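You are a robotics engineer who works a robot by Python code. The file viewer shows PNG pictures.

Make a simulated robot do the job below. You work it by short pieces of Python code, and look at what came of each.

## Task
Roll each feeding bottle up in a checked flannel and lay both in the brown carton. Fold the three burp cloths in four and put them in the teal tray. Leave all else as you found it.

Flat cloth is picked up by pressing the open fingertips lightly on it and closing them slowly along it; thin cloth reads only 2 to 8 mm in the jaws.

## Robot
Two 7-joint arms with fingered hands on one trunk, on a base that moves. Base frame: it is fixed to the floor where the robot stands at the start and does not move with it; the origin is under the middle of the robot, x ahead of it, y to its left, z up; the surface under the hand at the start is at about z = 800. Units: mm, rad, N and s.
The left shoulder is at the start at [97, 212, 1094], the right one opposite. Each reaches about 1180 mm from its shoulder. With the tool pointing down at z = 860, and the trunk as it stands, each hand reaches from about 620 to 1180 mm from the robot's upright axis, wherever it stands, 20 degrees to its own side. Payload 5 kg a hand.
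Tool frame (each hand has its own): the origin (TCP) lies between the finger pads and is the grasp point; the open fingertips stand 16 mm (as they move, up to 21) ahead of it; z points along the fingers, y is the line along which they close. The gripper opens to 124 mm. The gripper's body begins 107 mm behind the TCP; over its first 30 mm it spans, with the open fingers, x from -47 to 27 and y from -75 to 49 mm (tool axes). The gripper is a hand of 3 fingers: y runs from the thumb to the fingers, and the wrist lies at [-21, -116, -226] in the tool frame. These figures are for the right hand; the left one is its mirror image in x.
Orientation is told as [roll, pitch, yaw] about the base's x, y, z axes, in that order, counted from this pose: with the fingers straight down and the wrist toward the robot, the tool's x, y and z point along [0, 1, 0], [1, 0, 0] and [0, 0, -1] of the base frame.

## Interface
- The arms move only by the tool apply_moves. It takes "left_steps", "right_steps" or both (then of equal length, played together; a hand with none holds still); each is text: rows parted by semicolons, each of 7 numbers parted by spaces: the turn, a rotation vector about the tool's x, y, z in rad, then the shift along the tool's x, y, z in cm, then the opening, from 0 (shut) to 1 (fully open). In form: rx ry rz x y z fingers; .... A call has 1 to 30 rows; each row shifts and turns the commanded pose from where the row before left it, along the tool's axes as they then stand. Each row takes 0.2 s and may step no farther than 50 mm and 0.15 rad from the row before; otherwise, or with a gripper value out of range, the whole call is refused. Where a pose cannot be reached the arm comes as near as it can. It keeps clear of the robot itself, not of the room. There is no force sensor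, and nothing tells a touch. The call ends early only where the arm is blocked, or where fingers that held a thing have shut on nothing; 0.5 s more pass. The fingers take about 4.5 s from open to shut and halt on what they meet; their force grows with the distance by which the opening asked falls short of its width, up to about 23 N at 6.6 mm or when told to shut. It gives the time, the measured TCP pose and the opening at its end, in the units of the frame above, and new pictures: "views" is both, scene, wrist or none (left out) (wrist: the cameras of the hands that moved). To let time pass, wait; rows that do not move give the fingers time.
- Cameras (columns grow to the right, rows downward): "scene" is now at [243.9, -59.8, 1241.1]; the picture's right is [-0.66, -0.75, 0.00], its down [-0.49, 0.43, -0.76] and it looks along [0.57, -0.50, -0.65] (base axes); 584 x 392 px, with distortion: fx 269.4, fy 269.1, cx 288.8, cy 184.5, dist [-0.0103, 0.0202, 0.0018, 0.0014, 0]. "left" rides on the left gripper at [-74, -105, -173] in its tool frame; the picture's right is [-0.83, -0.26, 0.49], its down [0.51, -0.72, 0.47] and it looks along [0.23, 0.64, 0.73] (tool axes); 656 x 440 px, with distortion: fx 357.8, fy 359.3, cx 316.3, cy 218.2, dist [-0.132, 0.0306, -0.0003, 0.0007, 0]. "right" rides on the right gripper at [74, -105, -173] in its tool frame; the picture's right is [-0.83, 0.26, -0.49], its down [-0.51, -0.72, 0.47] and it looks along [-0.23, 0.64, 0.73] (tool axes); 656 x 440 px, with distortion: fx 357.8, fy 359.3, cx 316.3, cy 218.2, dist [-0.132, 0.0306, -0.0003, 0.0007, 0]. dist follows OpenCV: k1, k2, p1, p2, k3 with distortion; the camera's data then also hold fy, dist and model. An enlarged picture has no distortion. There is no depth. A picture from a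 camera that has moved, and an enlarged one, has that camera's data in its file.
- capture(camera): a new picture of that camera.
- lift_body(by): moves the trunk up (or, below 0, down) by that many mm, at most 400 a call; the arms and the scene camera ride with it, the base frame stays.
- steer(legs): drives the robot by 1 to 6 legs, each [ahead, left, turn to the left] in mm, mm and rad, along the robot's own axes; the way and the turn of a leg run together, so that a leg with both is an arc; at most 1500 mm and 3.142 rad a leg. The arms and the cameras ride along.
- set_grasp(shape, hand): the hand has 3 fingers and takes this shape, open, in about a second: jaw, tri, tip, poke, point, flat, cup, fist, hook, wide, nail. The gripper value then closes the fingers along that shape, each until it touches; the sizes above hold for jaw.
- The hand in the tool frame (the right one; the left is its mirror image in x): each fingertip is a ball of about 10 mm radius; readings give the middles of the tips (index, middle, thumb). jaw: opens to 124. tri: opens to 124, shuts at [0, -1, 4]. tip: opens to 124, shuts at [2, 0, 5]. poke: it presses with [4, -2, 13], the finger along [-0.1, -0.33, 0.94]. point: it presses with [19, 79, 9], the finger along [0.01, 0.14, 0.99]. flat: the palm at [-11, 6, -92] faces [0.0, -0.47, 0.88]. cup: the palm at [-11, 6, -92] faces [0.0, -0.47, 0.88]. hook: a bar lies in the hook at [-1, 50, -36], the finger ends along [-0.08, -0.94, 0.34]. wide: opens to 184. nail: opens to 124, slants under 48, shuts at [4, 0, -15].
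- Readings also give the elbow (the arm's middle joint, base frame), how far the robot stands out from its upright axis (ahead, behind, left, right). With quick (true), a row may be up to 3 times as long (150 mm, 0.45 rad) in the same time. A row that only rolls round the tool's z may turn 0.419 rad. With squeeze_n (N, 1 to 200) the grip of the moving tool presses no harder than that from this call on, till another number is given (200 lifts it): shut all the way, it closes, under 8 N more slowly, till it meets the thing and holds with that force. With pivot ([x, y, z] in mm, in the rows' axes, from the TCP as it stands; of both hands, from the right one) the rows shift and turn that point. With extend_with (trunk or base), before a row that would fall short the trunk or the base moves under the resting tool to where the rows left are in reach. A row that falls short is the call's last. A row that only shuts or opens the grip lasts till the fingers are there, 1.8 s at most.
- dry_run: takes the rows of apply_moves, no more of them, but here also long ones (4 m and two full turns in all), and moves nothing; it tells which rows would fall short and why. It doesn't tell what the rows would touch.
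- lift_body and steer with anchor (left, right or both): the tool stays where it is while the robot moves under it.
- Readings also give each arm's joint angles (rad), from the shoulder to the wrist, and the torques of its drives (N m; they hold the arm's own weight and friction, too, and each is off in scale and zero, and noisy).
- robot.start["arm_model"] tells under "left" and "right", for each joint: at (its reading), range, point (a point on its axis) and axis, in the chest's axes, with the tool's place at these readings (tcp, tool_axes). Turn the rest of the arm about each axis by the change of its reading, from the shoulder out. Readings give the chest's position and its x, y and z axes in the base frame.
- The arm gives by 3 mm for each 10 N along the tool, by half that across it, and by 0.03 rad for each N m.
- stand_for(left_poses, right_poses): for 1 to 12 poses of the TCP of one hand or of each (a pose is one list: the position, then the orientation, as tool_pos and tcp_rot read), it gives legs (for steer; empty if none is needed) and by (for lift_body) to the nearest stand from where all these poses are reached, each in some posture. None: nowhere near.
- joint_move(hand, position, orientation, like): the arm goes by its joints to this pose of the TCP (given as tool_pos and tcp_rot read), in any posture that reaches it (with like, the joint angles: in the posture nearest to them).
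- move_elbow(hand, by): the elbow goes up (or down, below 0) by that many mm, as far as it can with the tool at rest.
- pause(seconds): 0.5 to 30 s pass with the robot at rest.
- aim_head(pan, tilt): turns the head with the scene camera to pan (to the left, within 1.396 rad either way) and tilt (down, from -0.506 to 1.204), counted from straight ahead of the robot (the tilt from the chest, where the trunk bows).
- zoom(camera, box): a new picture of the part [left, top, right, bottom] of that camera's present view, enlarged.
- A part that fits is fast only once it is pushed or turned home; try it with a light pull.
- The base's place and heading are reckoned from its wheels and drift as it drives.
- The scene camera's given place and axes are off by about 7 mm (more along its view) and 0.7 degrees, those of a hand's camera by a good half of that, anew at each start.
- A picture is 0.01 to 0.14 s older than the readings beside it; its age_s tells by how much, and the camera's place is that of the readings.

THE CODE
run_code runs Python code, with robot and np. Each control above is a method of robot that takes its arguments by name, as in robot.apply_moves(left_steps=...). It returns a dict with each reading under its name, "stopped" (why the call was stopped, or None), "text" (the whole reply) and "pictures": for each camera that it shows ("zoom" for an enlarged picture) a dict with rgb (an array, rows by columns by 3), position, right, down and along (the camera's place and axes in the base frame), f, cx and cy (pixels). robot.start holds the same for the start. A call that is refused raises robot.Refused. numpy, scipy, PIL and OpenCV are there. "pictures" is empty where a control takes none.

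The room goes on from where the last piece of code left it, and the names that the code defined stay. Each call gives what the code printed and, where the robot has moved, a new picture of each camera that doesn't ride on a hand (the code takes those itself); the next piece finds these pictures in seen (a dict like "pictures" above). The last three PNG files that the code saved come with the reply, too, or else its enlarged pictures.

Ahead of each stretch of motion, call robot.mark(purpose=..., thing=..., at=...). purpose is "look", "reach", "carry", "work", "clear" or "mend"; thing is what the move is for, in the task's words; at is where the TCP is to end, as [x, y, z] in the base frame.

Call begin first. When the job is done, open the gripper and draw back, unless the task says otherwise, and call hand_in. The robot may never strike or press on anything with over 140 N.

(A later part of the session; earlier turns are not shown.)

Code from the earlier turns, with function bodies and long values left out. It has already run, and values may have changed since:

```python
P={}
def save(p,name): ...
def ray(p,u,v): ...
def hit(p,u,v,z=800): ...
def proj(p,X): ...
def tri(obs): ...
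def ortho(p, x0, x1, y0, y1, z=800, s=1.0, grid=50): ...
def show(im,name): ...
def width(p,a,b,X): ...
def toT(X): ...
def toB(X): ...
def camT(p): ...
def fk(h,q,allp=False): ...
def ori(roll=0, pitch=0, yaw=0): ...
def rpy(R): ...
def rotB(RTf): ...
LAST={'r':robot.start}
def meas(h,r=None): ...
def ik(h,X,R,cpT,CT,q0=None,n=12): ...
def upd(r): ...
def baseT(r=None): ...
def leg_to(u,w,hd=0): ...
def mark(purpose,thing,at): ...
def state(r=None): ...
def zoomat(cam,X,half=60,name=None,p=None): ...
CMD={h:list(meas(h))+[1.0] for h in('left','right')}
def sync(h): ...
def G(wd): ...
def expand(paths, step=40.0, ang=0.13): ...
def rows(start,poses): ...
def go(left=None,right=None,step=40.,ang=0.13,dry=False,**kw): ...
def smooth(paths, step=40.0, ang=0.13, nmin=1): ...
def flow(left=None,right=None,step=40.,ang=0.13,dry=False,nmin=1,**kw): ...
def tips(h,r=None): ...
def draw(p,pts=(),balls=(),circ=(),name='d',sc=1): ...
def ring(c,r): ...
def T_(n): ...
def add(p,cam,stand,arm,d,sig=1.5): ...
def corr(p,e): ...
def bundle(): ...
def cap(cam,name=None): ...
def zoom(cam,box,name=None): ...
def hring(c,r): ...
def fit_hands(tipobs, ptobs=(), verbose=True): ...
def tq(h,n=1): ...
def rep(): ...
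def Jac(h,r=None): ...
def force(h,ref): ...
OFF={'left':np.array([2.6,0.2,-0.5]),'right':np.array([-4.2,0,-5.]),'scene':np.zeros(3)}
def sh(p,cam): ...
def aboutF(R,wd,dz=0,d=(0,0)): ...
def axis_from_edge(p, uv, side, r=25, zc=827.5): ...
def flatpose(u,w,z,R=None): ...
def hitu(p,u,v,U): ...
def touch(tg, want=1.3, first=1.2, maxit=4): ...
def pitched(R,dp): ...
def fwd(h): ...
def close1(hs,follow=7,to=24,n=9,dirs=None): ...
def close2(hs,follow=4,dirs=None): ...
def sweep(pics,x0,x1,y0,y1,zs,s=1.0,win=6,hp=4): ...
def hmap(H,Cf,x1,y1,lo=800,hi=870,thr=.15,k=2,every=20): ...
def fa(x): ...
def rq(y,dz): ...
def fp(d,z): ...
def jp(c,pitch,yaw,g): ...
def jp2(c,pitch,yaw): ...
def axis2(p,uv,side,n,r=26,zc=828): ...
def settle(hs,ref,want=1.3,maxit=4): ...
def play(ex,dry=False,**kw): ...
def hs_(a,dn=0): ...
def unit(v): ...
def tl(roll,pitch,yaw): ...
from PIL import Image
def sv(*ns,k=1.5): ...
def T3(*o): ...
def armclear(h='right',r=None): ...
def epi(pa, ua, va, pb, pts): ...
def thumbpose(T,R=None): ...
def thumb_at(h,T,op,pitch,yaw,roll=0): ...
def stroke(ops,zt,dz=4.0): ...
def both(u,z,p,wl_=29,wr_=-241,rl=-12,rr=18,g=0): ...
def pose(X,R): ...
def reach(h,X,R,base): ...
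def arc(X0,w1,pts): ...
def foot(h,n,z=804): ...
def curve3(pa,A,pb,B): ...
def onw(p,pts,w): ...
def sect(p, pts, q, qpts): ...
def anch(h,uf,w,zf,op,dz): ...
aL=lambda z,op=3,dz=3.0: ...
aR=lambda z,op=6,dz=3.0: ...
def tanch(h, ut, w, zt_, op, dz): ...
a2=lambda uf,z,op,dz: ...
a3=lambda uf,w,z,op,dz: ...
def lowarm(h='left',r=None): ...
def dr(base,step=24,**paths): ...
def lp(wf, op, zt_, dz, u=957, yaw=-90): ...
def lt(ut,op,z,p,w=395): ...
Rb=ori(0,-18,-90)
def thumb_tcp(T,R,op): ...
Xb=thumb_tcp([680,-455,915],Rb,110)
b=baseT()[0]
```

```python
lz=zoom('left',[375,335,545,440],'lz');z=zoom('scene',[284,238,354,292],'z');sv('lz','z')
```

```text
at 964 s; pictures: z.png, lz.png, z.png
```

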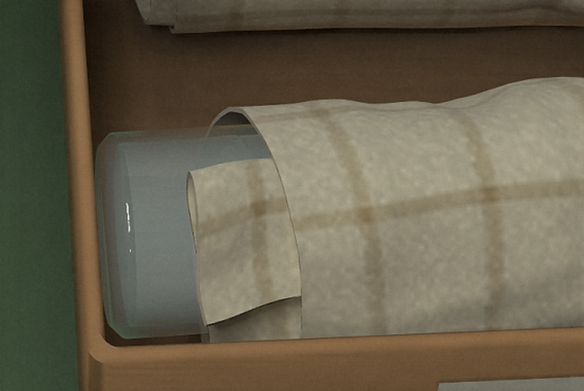

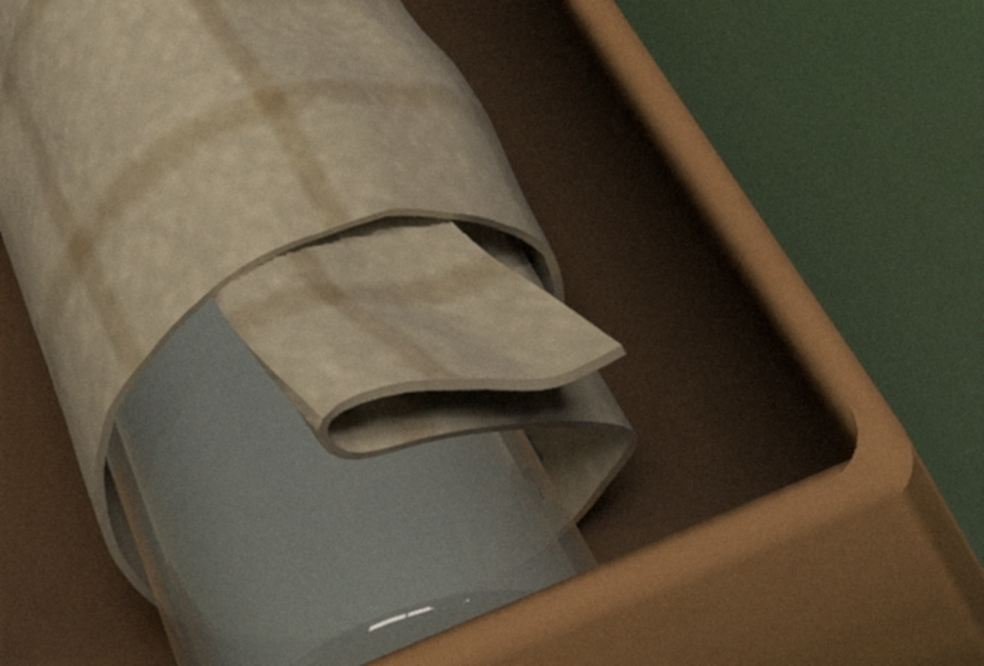

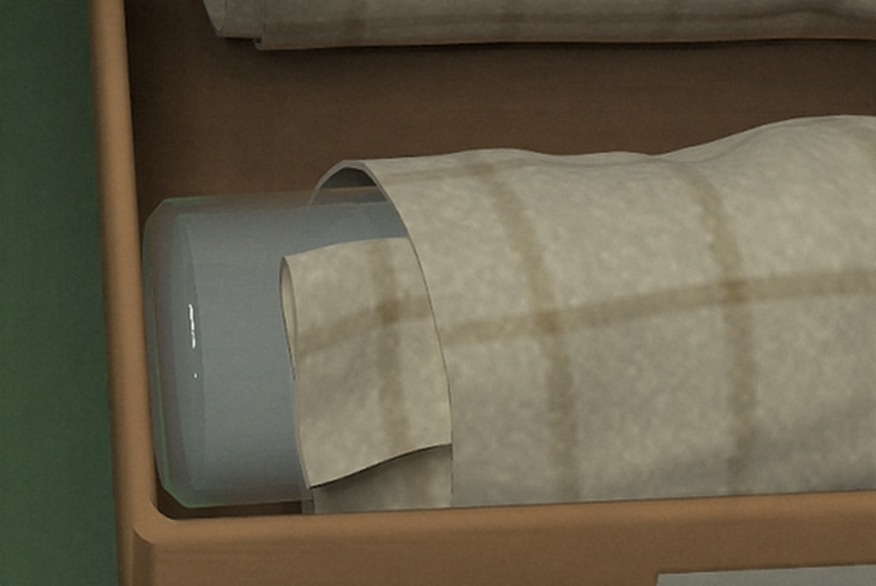

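```python
zs=P['z'];lz=sh(P['lz'],'left')
print('flap corner',T3((zs,309,486),(lz,624,352)))
print('flap check',T3((zs,388,312),(lz,332,293)))
print('outer check',T3((zs,548,318),(lz,268,100)))
print('flap loop',T3((zs,284,258),(lz,322,435)))
print('carton corner',T3((zs,150,525),(lz,885,455)))
# bottle silhouettes
for z in (832,835,838):
    a=hit(zs,200/1.5,196/1.5,z);
print('scene pos',zs['position'],'left pos',lz['position'])
def tangent(p,u,v):
    o,r=ray(p,u/1.5,v/1.5);return o,r/np.linalg.norm(r)
rays=[tangent(zs,200,196),tangent(zs,200,506),tangent(zs,300,190),tangent(lz,110,460),tangent(lz,178,660),tangent(lz,525,432),tangent(lz,598,565)]
from scipy.optimize import least_squares
def res(x):
    c=np.array([x[0],-460,x[1]]);d=np.array([x[3],-1,0]);d/=np.linalg.norm(d)
    return [abs(np.dot(o-c,np.cross(r,d))/np.linalg.norm(np.cross(r,d)))-x[2] for o,r in rays]
s=least_squares(res,[660,836,27,0]);print(s.x,s.fun)
for nm,(u,v) in dict(base_far=(145,230),base_near=(160,485),chamfer=(190,330),flapedge=(292,350),outeredge=(430,290)).items():
    print(nm,hit(zs,u/1.5,v/1.5,860),hit(zs,u/1.5,v/1.5,836))
print('wall inner top',hit(zs,135/1.5,330/1.5,871),hit(zs,125/1.5,50/1.5,871),hit(lz,600/1.5,565/1.5,871),hit(lz,370/1.5,660/1.5,871))
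```

```text
flap corner (array([ 620.37, -467.05,  849.83]), [1.7, 1.7])
flap check (array([ 646.01, -481.  ,  856.49]), [1.5, 1.5])
outer check (array([ 644.21, -505.68,  857.02]), [1.4, 1.4])
flap loop (array([ 651.81, -464.84,  862.25]), [1.7, 1.7])
carton corner (array([ 603.14, -442.88,  868.03]), [1.4, 1.4])
scene pos [ 369.33 -434.99 1240.93] left pos [ 606.24 -366.16 1068.63]
[657.71 833.58  23.7    0.07] [ 0.19  0.23  0.11 -0.15 -0.15 -0.16 -0.08]
base_far [ 660.58 -444.69  860.  ] [ 678.93 -445.3   836.  ]
base_near [ 615.49 -445.83  860.  ] [ 631.   -446.51  836.  ]
chamfer [ 641.94 -451.14  860.  ] [ 659.11 -452.16  836.  ]
flapedge [ 638.16 -466.51  860.  ] [ 655.1 -468.5  836. ]
outeredge [ 648.71 -488.57  860.  ] [ 666.31 -491.94  836.  ]
wall inner top [ 634.18 -442.51  871.  ] [ 687.82 -441.98  871.  ] [ 629.05 -440.21  871.  ] [ 652.09 -439.53  871.  ]
at 964 s; pictures: none, as the robot has not moved
```

```python
Rb=ori(0,-18,-88)
Xb=thumb_tcp([657,-456.5,876],Rb,110)
mark('reach','near feeding bottle',Xb)
r=flow(left=[(Xb,Rb,G(110))],step=14,squeeze_n=16)
print(tips('left'),armclear('left'),lowarm('left'))
lz=zoom('left',[290,300,500,440],'lz');z=zoom('scene',[274,225,364,292],'z');sv('lz','z')
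print(proj(P['z'],tips('left')[2]+OFF['left'])*1.5)
```

```text
left at [ 658.5 -517.4  900.1] [ -0.1 -18.1 -87.9] err [-0.6  0.2  1.1] grip 108.7
[[ 651.82 -580.15  915.38]
 [ 675.43 -580.09  914.86]
 [ 656.38 -455.12  876.77]] ([152, 290], array([ 553.,   82., 1002.]), array([ 673., -336., 1079.])) (134, array([ 553.,   82., 1002.]))
[[256.03 251.82]]
at 965 s; pictures: scene, z.png, lz.png, z.png
```

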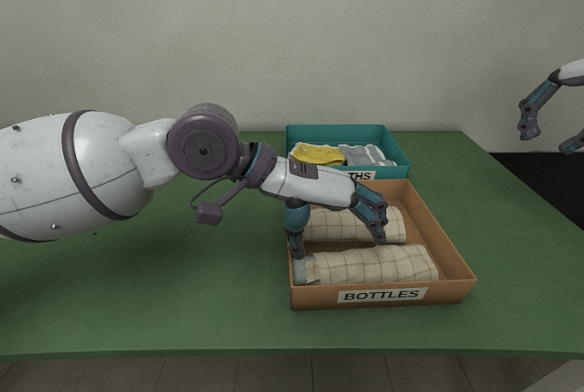

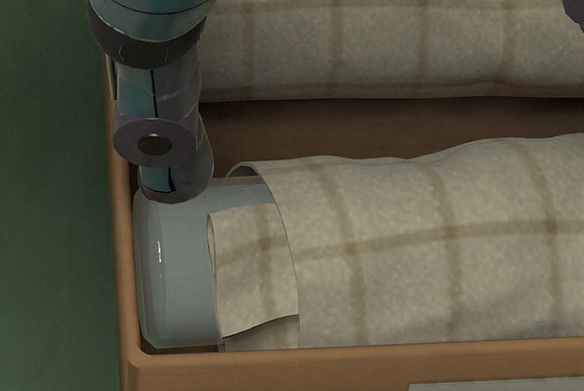

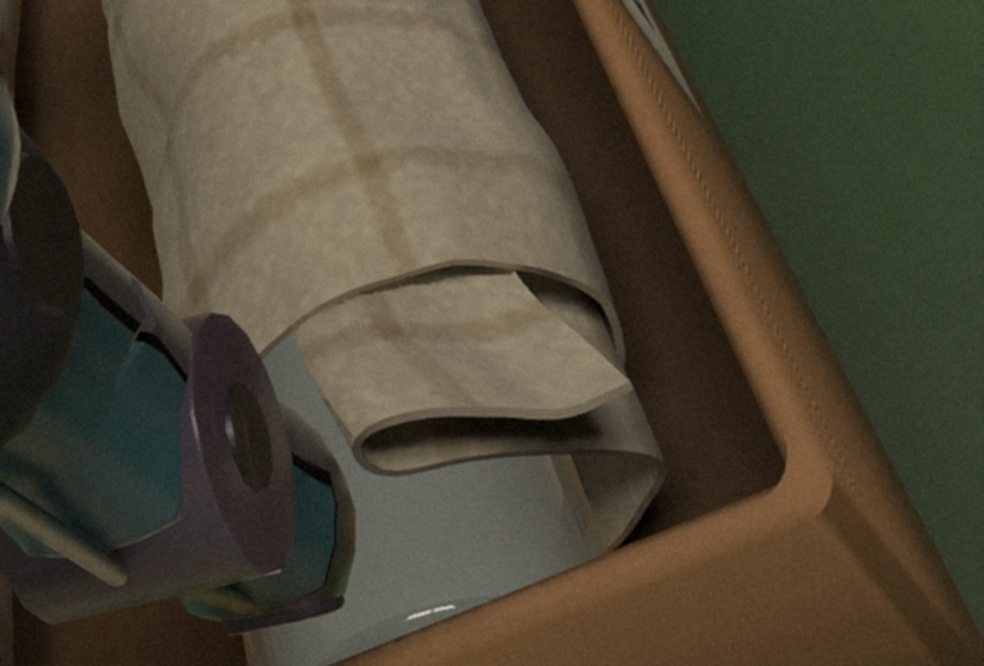

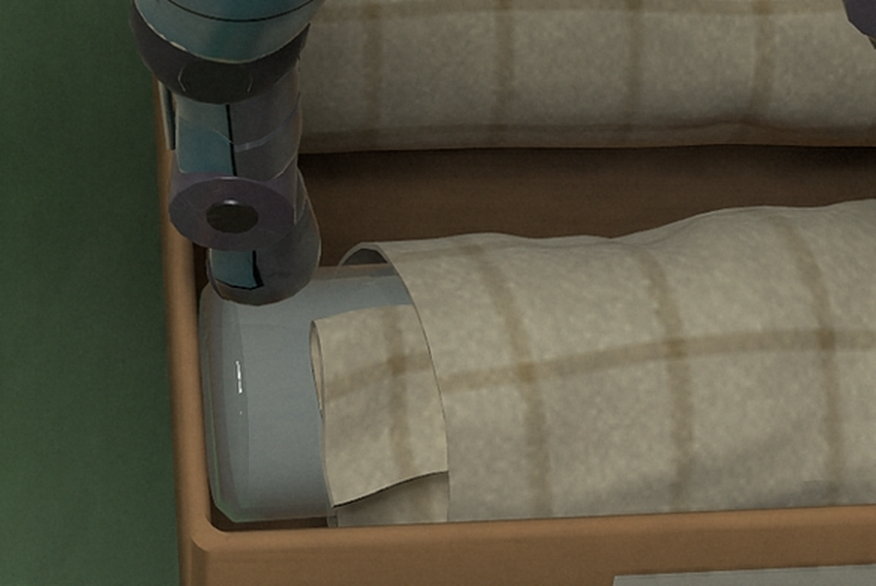

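```python
mark('work','near feeding bottle',Xb+[1,-22,-10])
refB=LAST['r']
zc=touch({'left':([Xb[0],Xb[1]],889.5,Rb)},want=1.8)
print(tips('left')[2],force('left',refB))
X=CMD['left'][0].copy()
r=go(left=[(X+[0.7,-12,0],Rb,None,3)])
print(tips('left')[2],force('left',refB))
lz=zoom('left',[290,300,500,440],'lz');z=zoom('scene',[274,225,454,310],'z');sv('lz','z')
```

```text
left at [ 658.1 -517.4  889.6] [ -0.1 -18.  -88. ] err [-1.   0.2  1.3] grip 109.0
   left z 889.6 err 1.3 F 0.6
[ 656.02 -455.09  866.4 ] (array([-0.3, -0.8,  0.1]), np.float64(0.6))
left at [ 658.9 -529.2  889.8] [ -0.1 -17.8 -88. ] err [-1.   0.4  1.5] grip 109.6
[ 655.97 -467.59  865.45] (array([-0.7, -0.9,  0.8]), np.float64(1.3))
at 968 s; pictures: scene, z.png, lz.png, z.png
```

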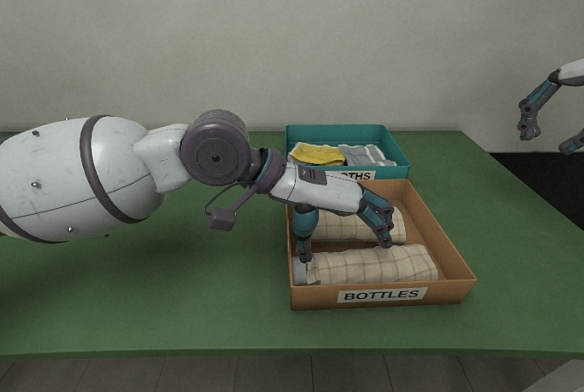

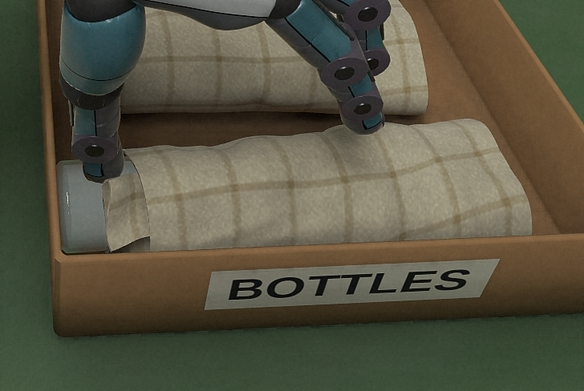

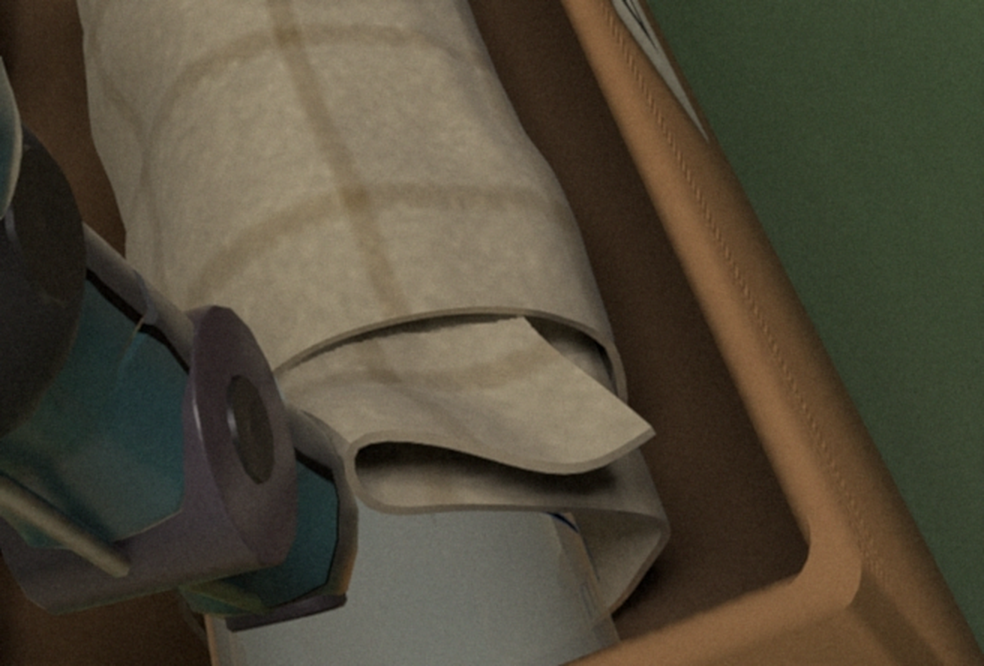

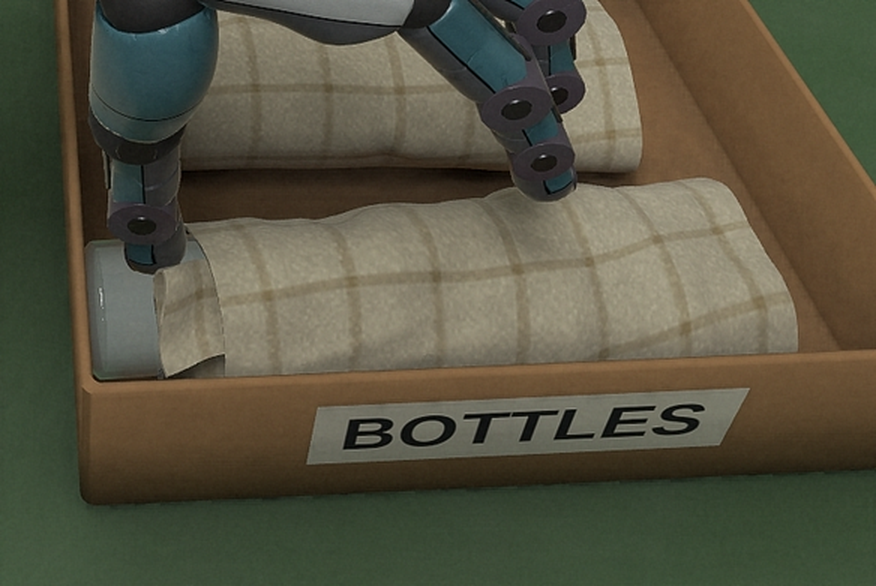

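```python
mark('work','near feeding bottle',Xb+[1,-22,-14])
X0=np.array([Xb[0]+0.5,Xb[1]+0.5,CMD['left'][0][2]])
r=go(left=[(X0+[0,0,2],Rb,None,2),(X0+[0,0,-3.0],Rb,None,2)])
print(tips('left')[2],force('left',refB))
z=zoom('scene',[274,225,364,292],'z');sv('z')
```

```text
left at [ 658.9 -516.9  889. ] [ -0.1 -17.8 -88. ] err [-0.7  0.2  3.7] grip 109.9
[ 657.11 -454.8   864.94] (array([-1. ,  0.4,  6.1]), np.float64(5.7))
at 969 s; pictures: scene, z.png, z.png
```

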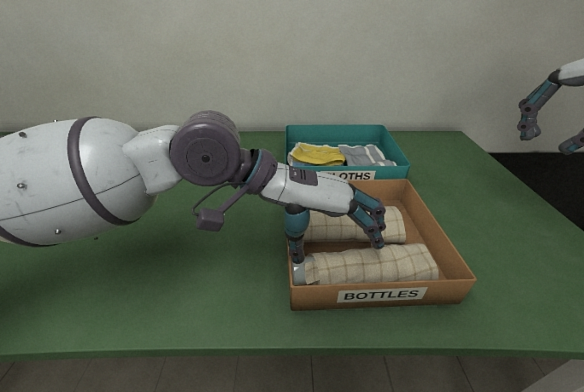

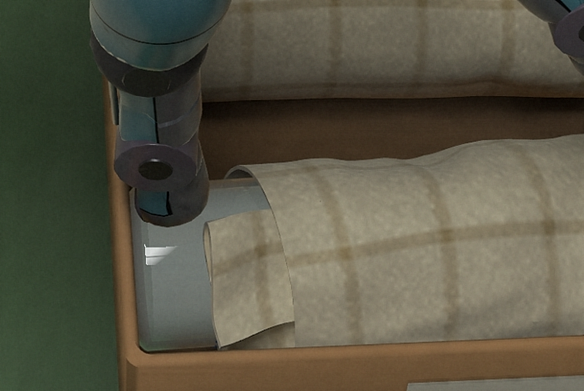

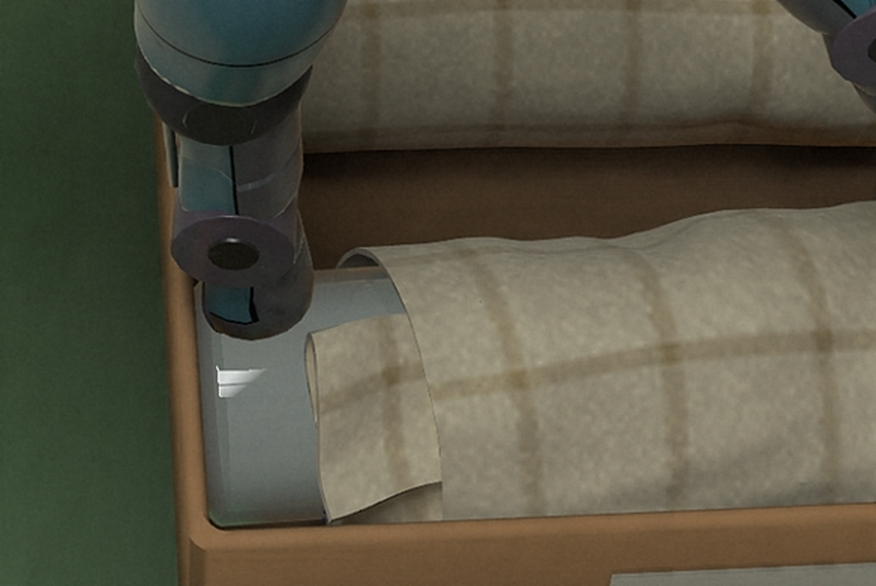

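```python
X=CMD['left'][0].copy()
r=go(left=[(X+[1.2,-22,0.5],Rb,None,6)])
print(tips('left')[2],force('left',refB))
lz=zoom('left',[290,300,500,440],'lz');z=zoom('scene',[274,225,454,310],'z');sv('lz','z')
```

```text
left at [ 659.4 -538.7  888.6] [ -0.2 -17.4 -88. ] err [-1.4  0.4  2.8] grip 109.9
[ 657.13 -477.8   865.3 ] (array([-0.8,  0.7,  3.1]), np.float64(2.5))
at 971 s; pictures: scene, z.png, lz.png, z.png
```

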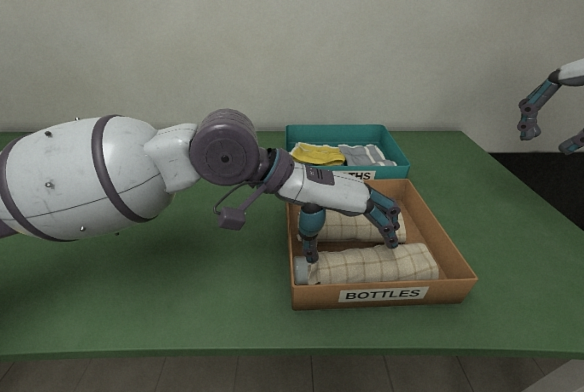

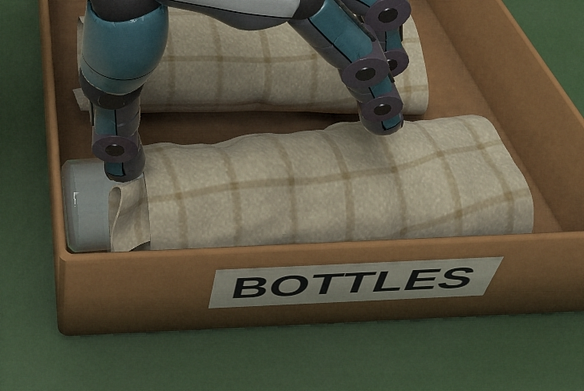

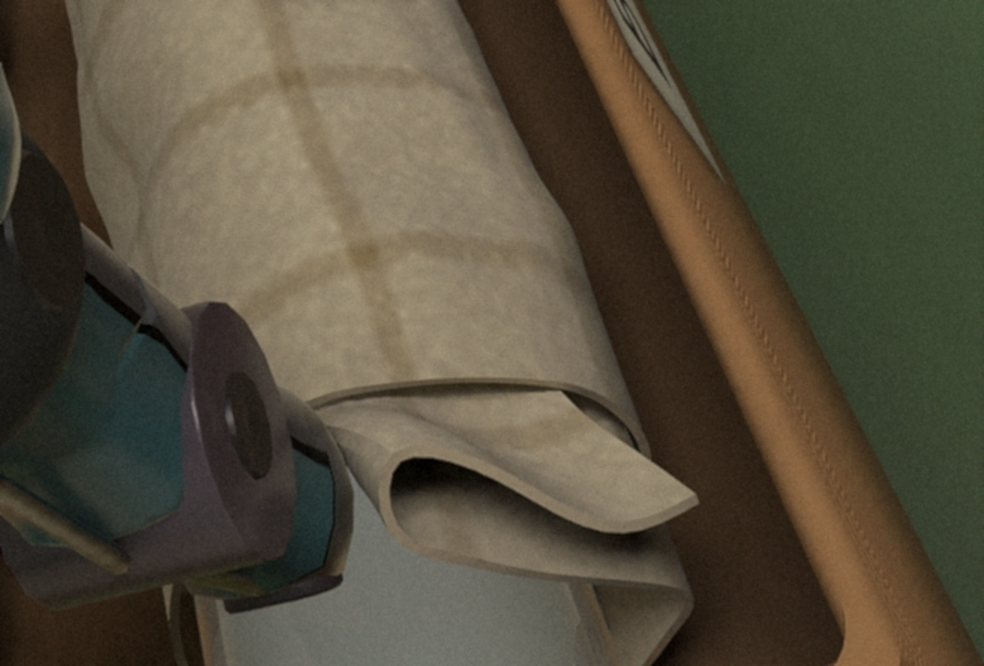

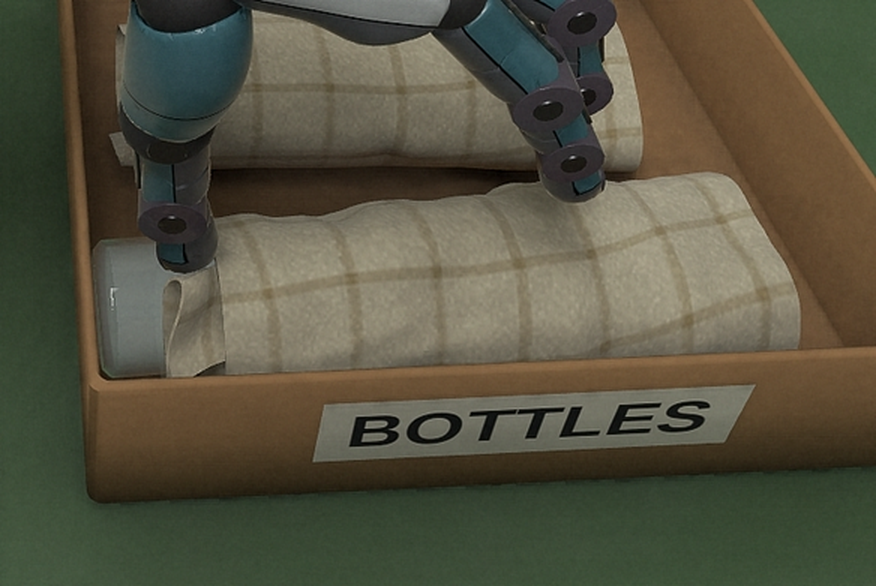

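```python
Rp=ori(0,10,2)
b=baseT()[0]
X=CMD['left'][0].copy()
print(dr(b,step=30,left=[(X+[0,6,30],Rb),([660,-490,940],ori(0,-3,-40)),([660,-459,920],Rp),([660,-459,840],Rp),([660,-490,842],Rp),([660,-462,860],ori(-20,5,2)),([660,-500,835],ori(-32,5,2))]))
print(ori(-30,0,0)[:,2])
mark('mend','near feeding bottle',[660,-459,925])
r=flow(left=[(X+[0,6,28],Rb,G(110)),([660,-495,942],ori(0,-4,-45),G(110)),([660,-459,925],Rp,G(110))],step=22,ang=0.13)
upd(robot.set_grasp(shape='tip',hand='left'));sync('left');CMD['left'][0]=np.array([660,-459,925.]);CMD['left'][1]=Rp
state();print(LAST['r']['left_fingertips'],CMD['left'],armclear('left'),lowarm('left'))
l=cap('left','l');z=zoom('scene',[230,170,410,310],'z');sv('l','z')
```

```text
every row is in reach
[ 0.   -0.5  -0.87]
left at [ 659.5 -459.2  925.5] [0.1 9.8 2.3] err [-0.5 -0.2  0.5] grip 109.9
left [ 659.3 -459.1  925.7] [0.2 9.7 2.2] grip 118.6 tip q [ 2.23  0.57 -1.42  2.29  1.23 -1.76  1.7 ] elbow [ 622.   -3. 1114.]
right [ 799.9 -901.1 1019.3] [ 0.1 -2.9 30.1] grip 34.5 jaw q [ 2.51  1.41 -1.62  1.81  1.77 -1.12 -0.13] elbow [  294. -1118.  1128.]
t 975.1 base (array([  95.36, -439.44]), np.float64(-0.01440283898945166)) chest [ 179. -439. 1107.]
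[[-0.8, 70.9, 2.7], [12.8, -4.5, -53.2], [0.0, -72.3, 2.1]] [array([ 660., -459.,  925.]), array([[-0.03,  0.98, -0.17],
       [ 1.  ,  0.03, -0.01],
       [ 0.  , -0.17, -0.98]]), np.float64(0.8870967741935484)] ([199, 368], array([ 622.,   -3., 1114.]), array([ 583., -442., 1168.])) (240, array([ 622.,   -3., 1114.]))
at 975 s; pictures: scene, z.png, l.png, z.png
```

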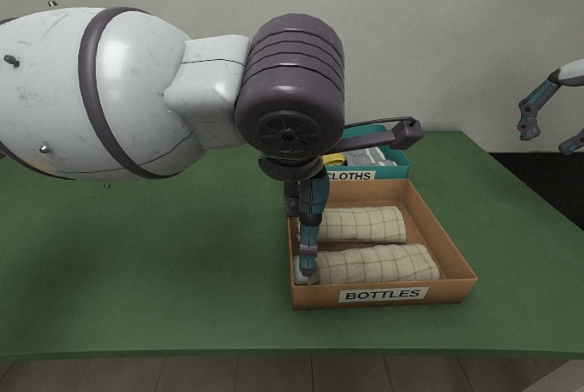

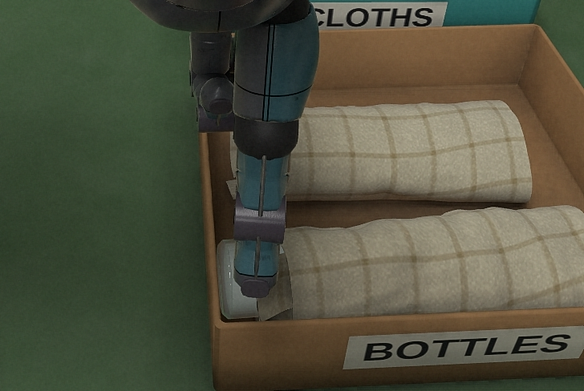

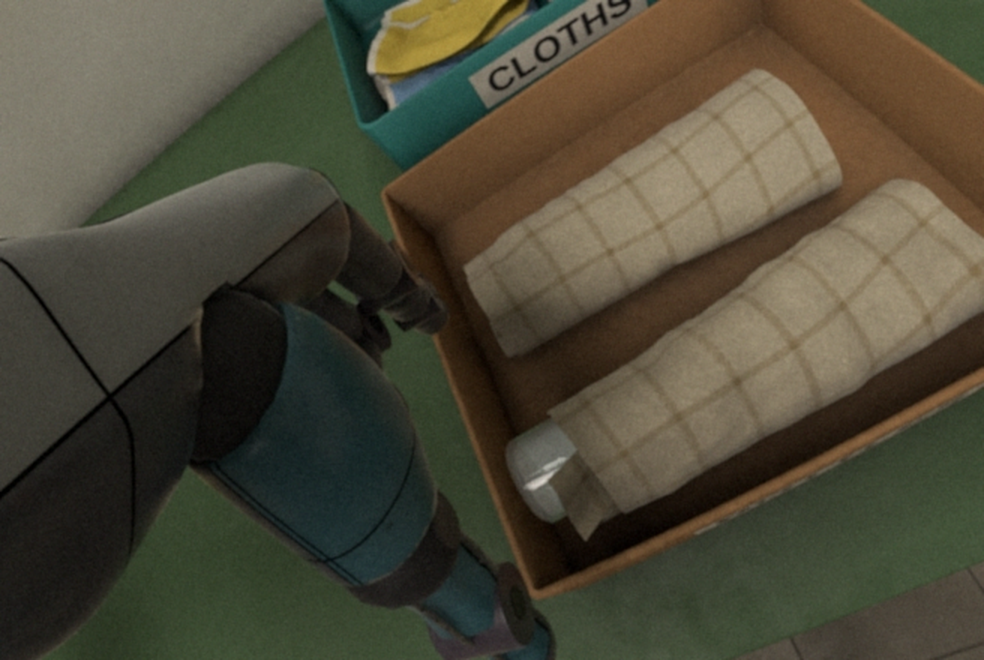

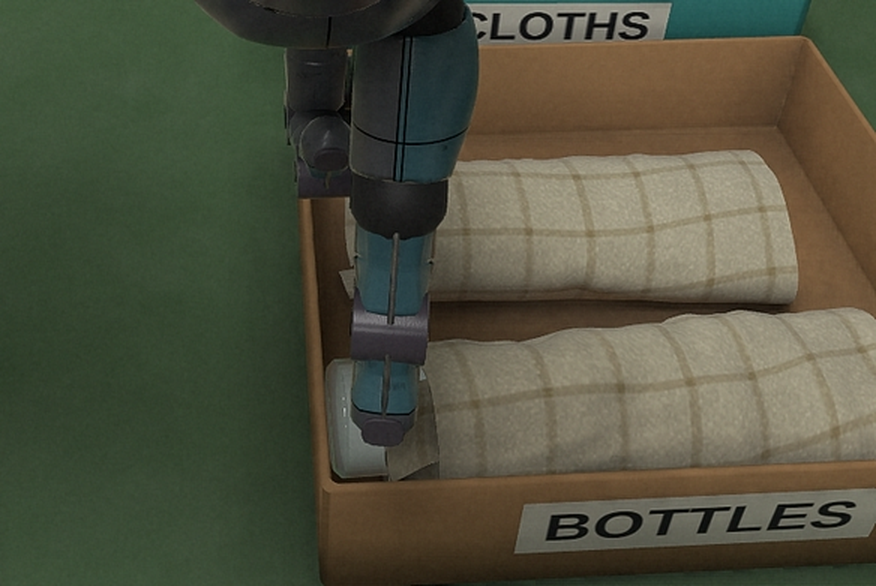

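```python
lz=zoom('left',[190,150,320,250],'lz');z=zoom('scene',[275,180,335,230],'z');sv('lz','z')
```

```text
at 975 s; pictures: z.png, lz.png, z.png
```

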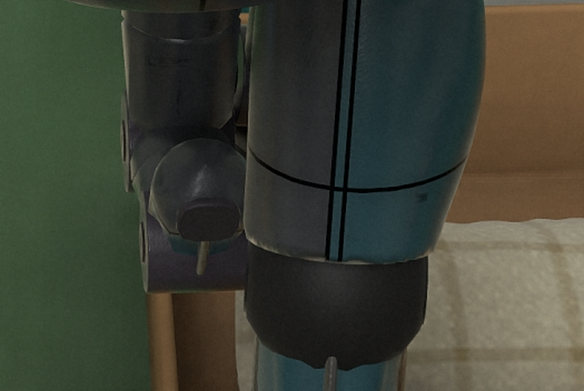

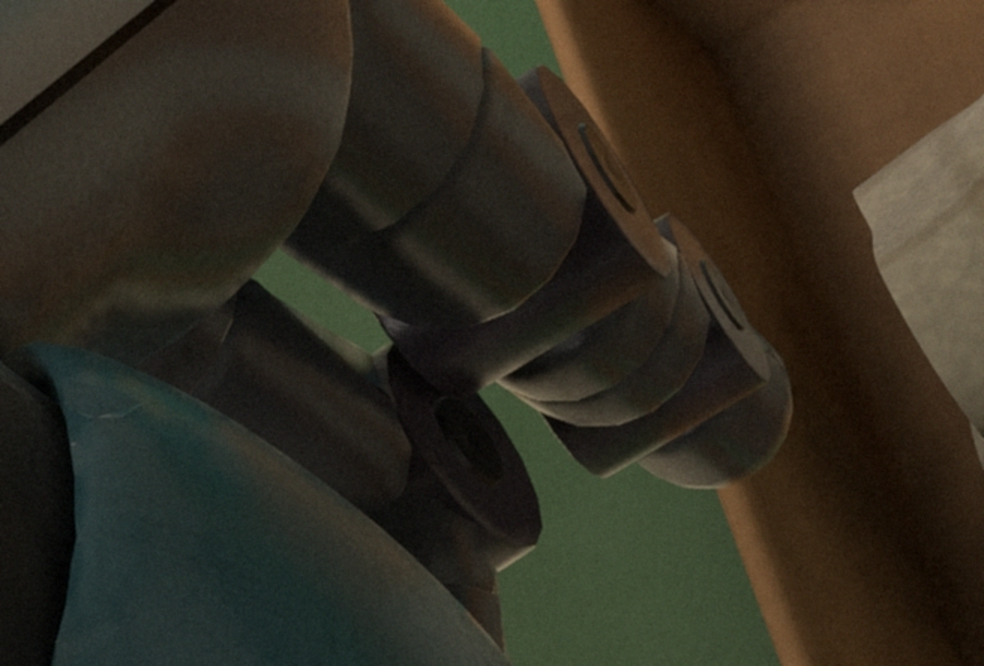

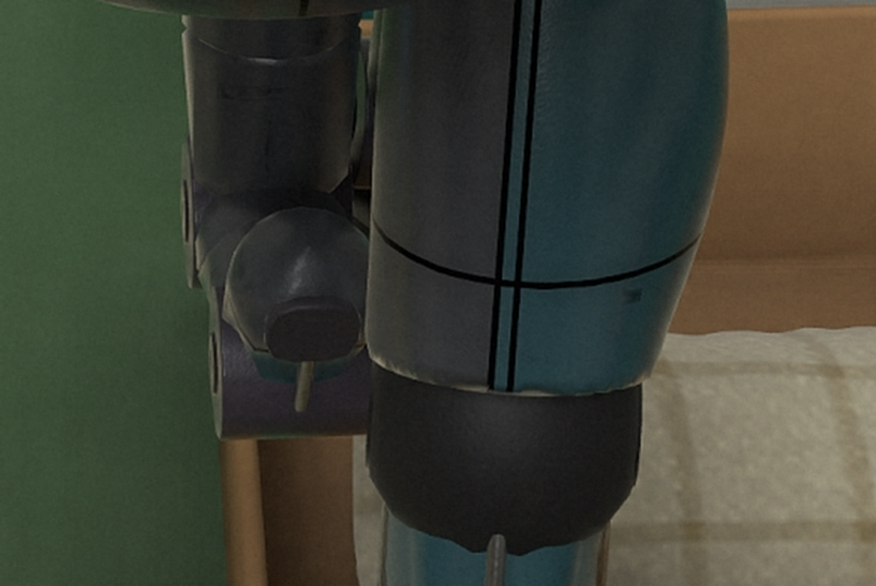

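```python
lz=zoom('left',[310,250,450,410],'lz');z=zoom('scene',[284,238,354,292],'z');sv('lz','z')
o=ortho(sh(cap('left'),'left'),590,740,-560,-420,z=834,s=5,grid=10);Image.fromarray(o).save('/tmp/o.png')
```

```text
at 975 s; pictures: lz.png, z.png, o.png
```

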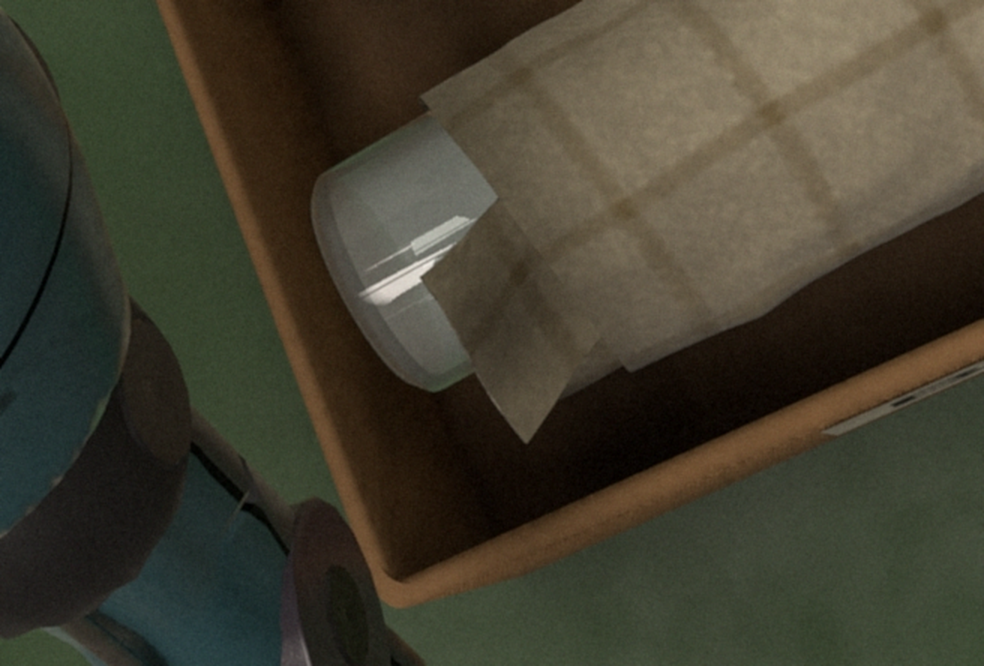

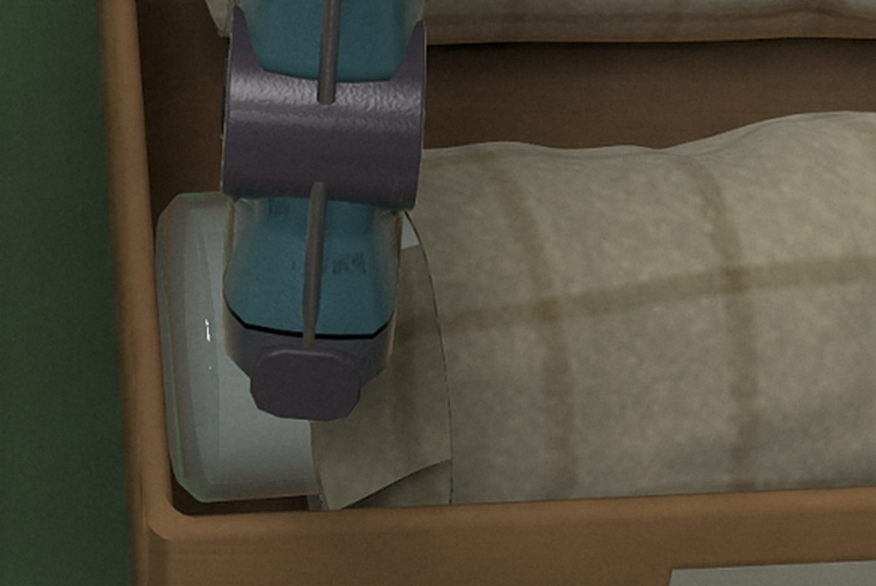

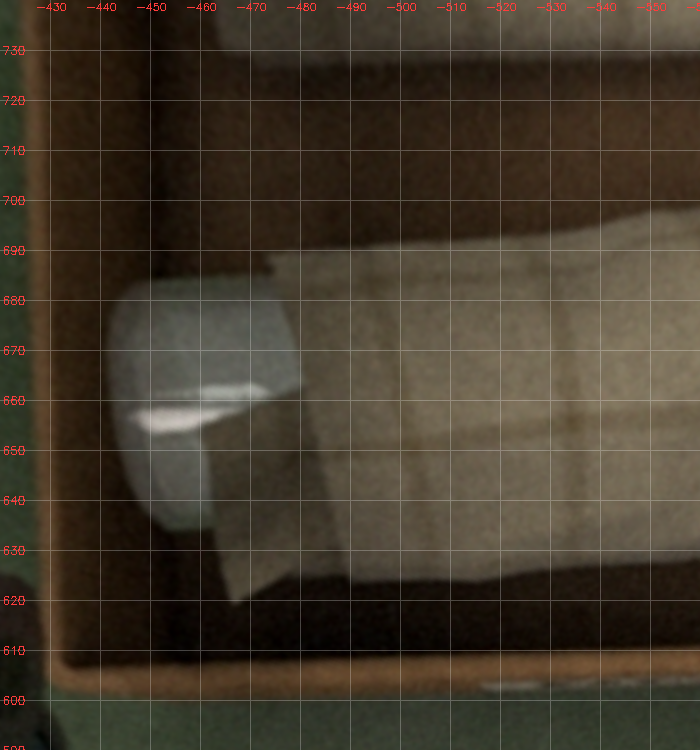

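```python
Rp=ori(15,11,-4)
C=np.array([658.5,-463.5,835.5]);Xp=C-Rp@np.array([0,0,4.0])
mark('reach','near feeding bottle',Xp)
r=go(left=[(Xp+[0,0,65],Rp,G(55),5),(Xp+[0,0,32],Rp,G(55),4)])
print(Xp,tips('left'),armclear('left'))
lz=zoom('left',[250,190,460,400],'lz');z=zoom('scene',[270,215,380,300],'z');sv('lz','z')
```

```text
left at [ 658.2 -464.3  871.7] [15. 11. -4.] err [-1.   0.3  0.4] grip 55.1
[ 659.16 -464.58  839.29] [[ 693.68 -465.64  858.98]
 [ 664.62 -468.32  930.38]
 [ 618.45 -459.74  875.41]] ([156, 336], array([ 643.,  -60., 1162.]), array([ 585., -498., 1113.]))
at 977 s; pictures: scene, z.png, lz.png, z.png
```

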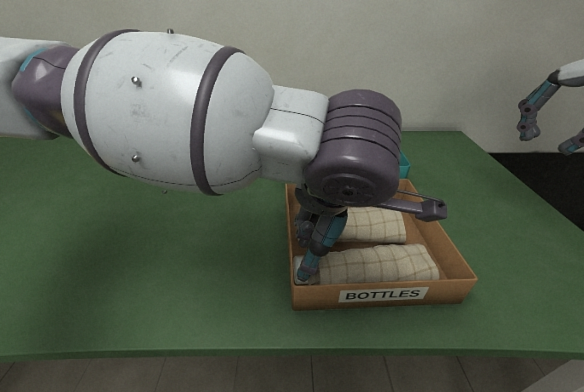

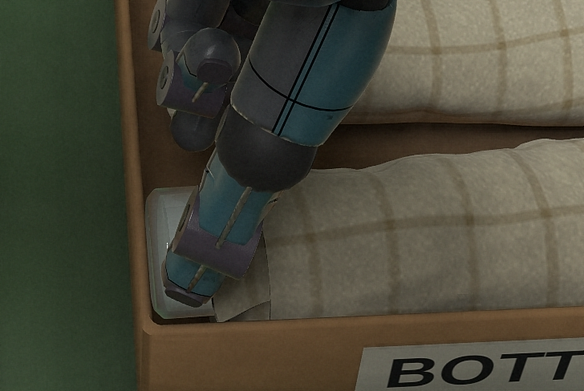

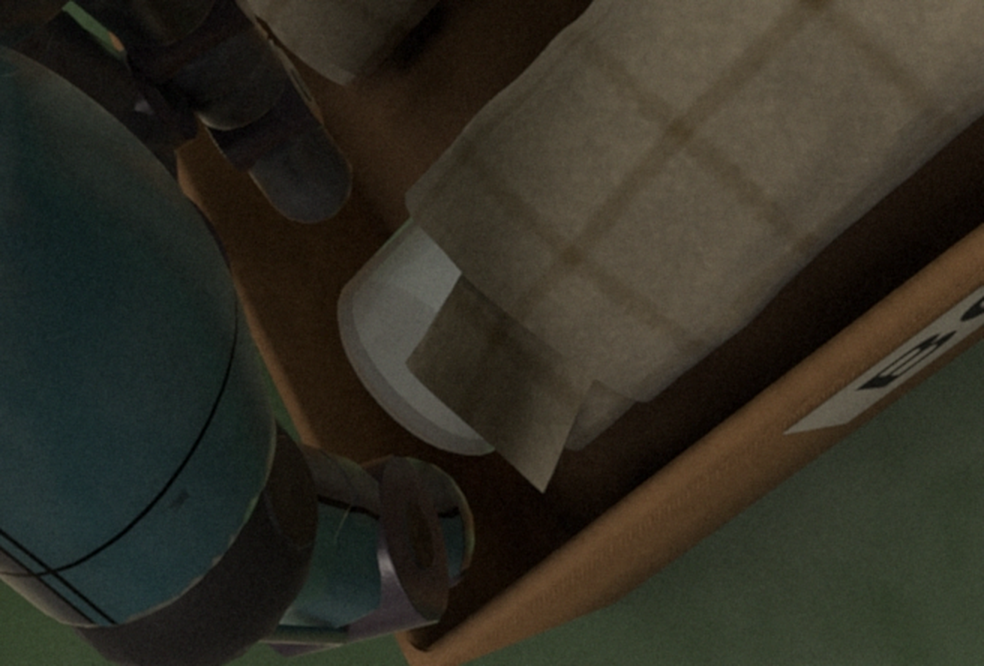

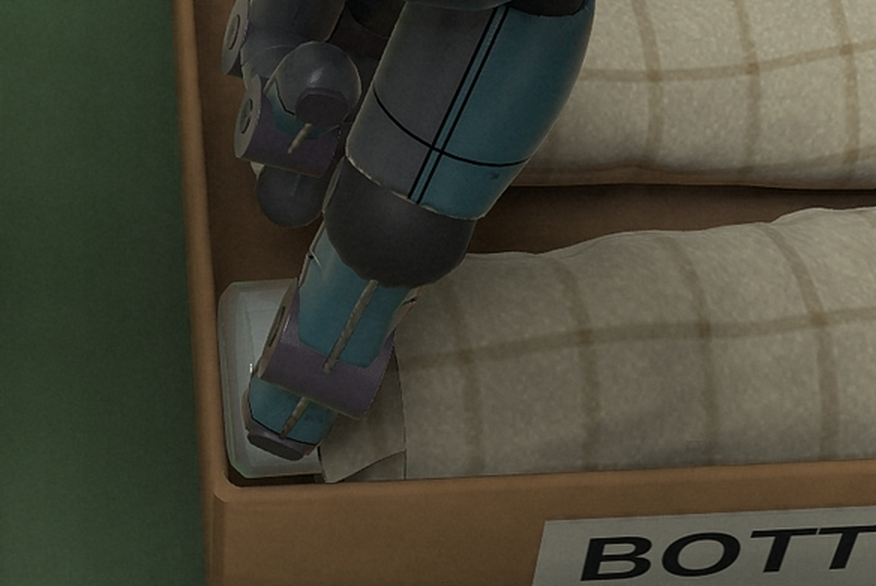

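```python
Xp=Xp+[1.2,2,0]
refB=LAST['r']
r=go(left=[(Xp+[0,0,16],Rp,G(55),2),(Xp,Rp,G(55),3)])
print(tips('left'),force('left',refB))
z=zoom('scene',[270,215,380,300],'z0')
if abs(meas('left')[0][2]-Xp[2])<2.5:
    r=go(left=[(Xp,Rp,G(36),3)],squeeze_n=7)
    print(tips('left'),force('left',refB))
lz=zoom('left',[250,190,460,400],'lz');z=zoom('scene',[270,215,380,300],'z');sv('lz','z')
```

```text
left at [ 660.  -462.3  839.7] [15.  11.1 -4. ] err [-0.4  0.3  0.4] grip 54.8
[[ 695.45 -463.64  826.91]
 [ 666.53 -466.33  898.37]
 [ 622.2  -458.84  842.84]] (array([ 0.7,  0.2, -0.1]), np.float64(0.5))
left at [ 659.8 -462.3  839.9] [15.  11.  -3.9] err [-0.6  0.2  0.6] grip 46.7
[[ 691.3  -463.16  829.08]
 [ 668.44 -469.32  908.32]
 [ 625.98 -458.66  842.87]] (array([-0.2, -0.2,  0.7]), np.float64(0.5))
at 980 s; pictures: scene, z.png, lz.png, z.png
```

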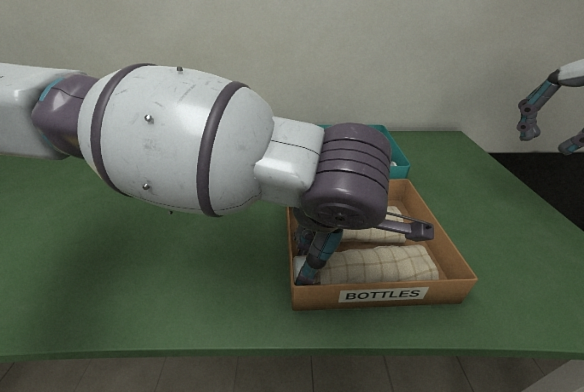

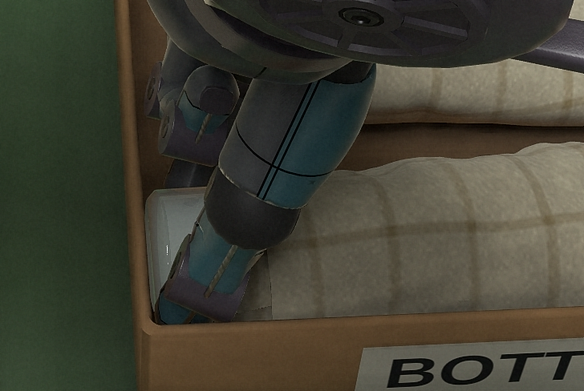

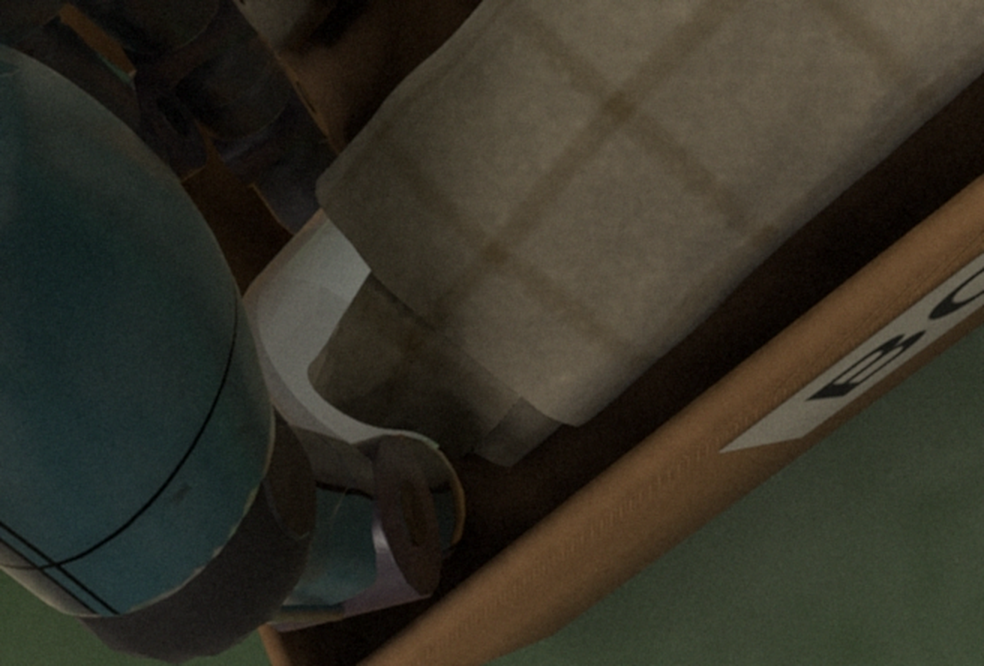

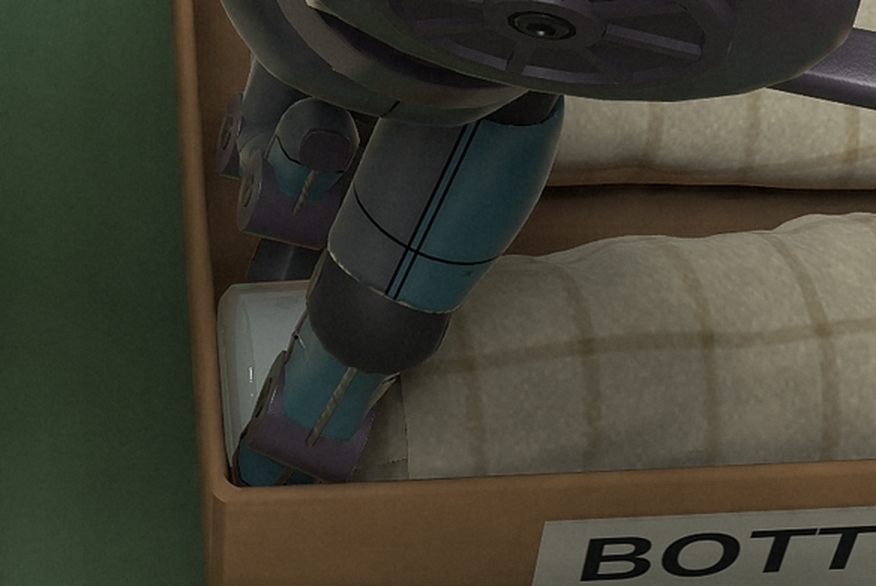

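```python
mark('mend','near feeding bottle',Xp+[3,-30,1])
z0=zoom('scene',[280,200,480,320],'z0')
r=go(left=[(Xp+[0.5,-3,4],Rp,None,2),(Xp+[2.5,-27,4],Rp,None,5),(Xp+[3,-30,1],Rp,None,1)],squeeze_n=7)
print(tips('left'),force('left',refB))
l=cap('left','l');z=zoom('scene',[280,200,480,320],'z');sv('z0','l','z')
```

```text
left at [ 662.2 -493.1  840.9] [15.  11.1 -4. ] err [-1.1 -0.6  0.6] grip 45.2
[[ 693.73 -493.99  830.01]
 [ 672.91 -500.54  910.75]
 [ 628.45 -489.42  843.94]] (array([-0. ,  0.1, -1.6]), np.float64(-1.6))
at 982 s; pictures: scene, z0.png, l.png, z.png
```

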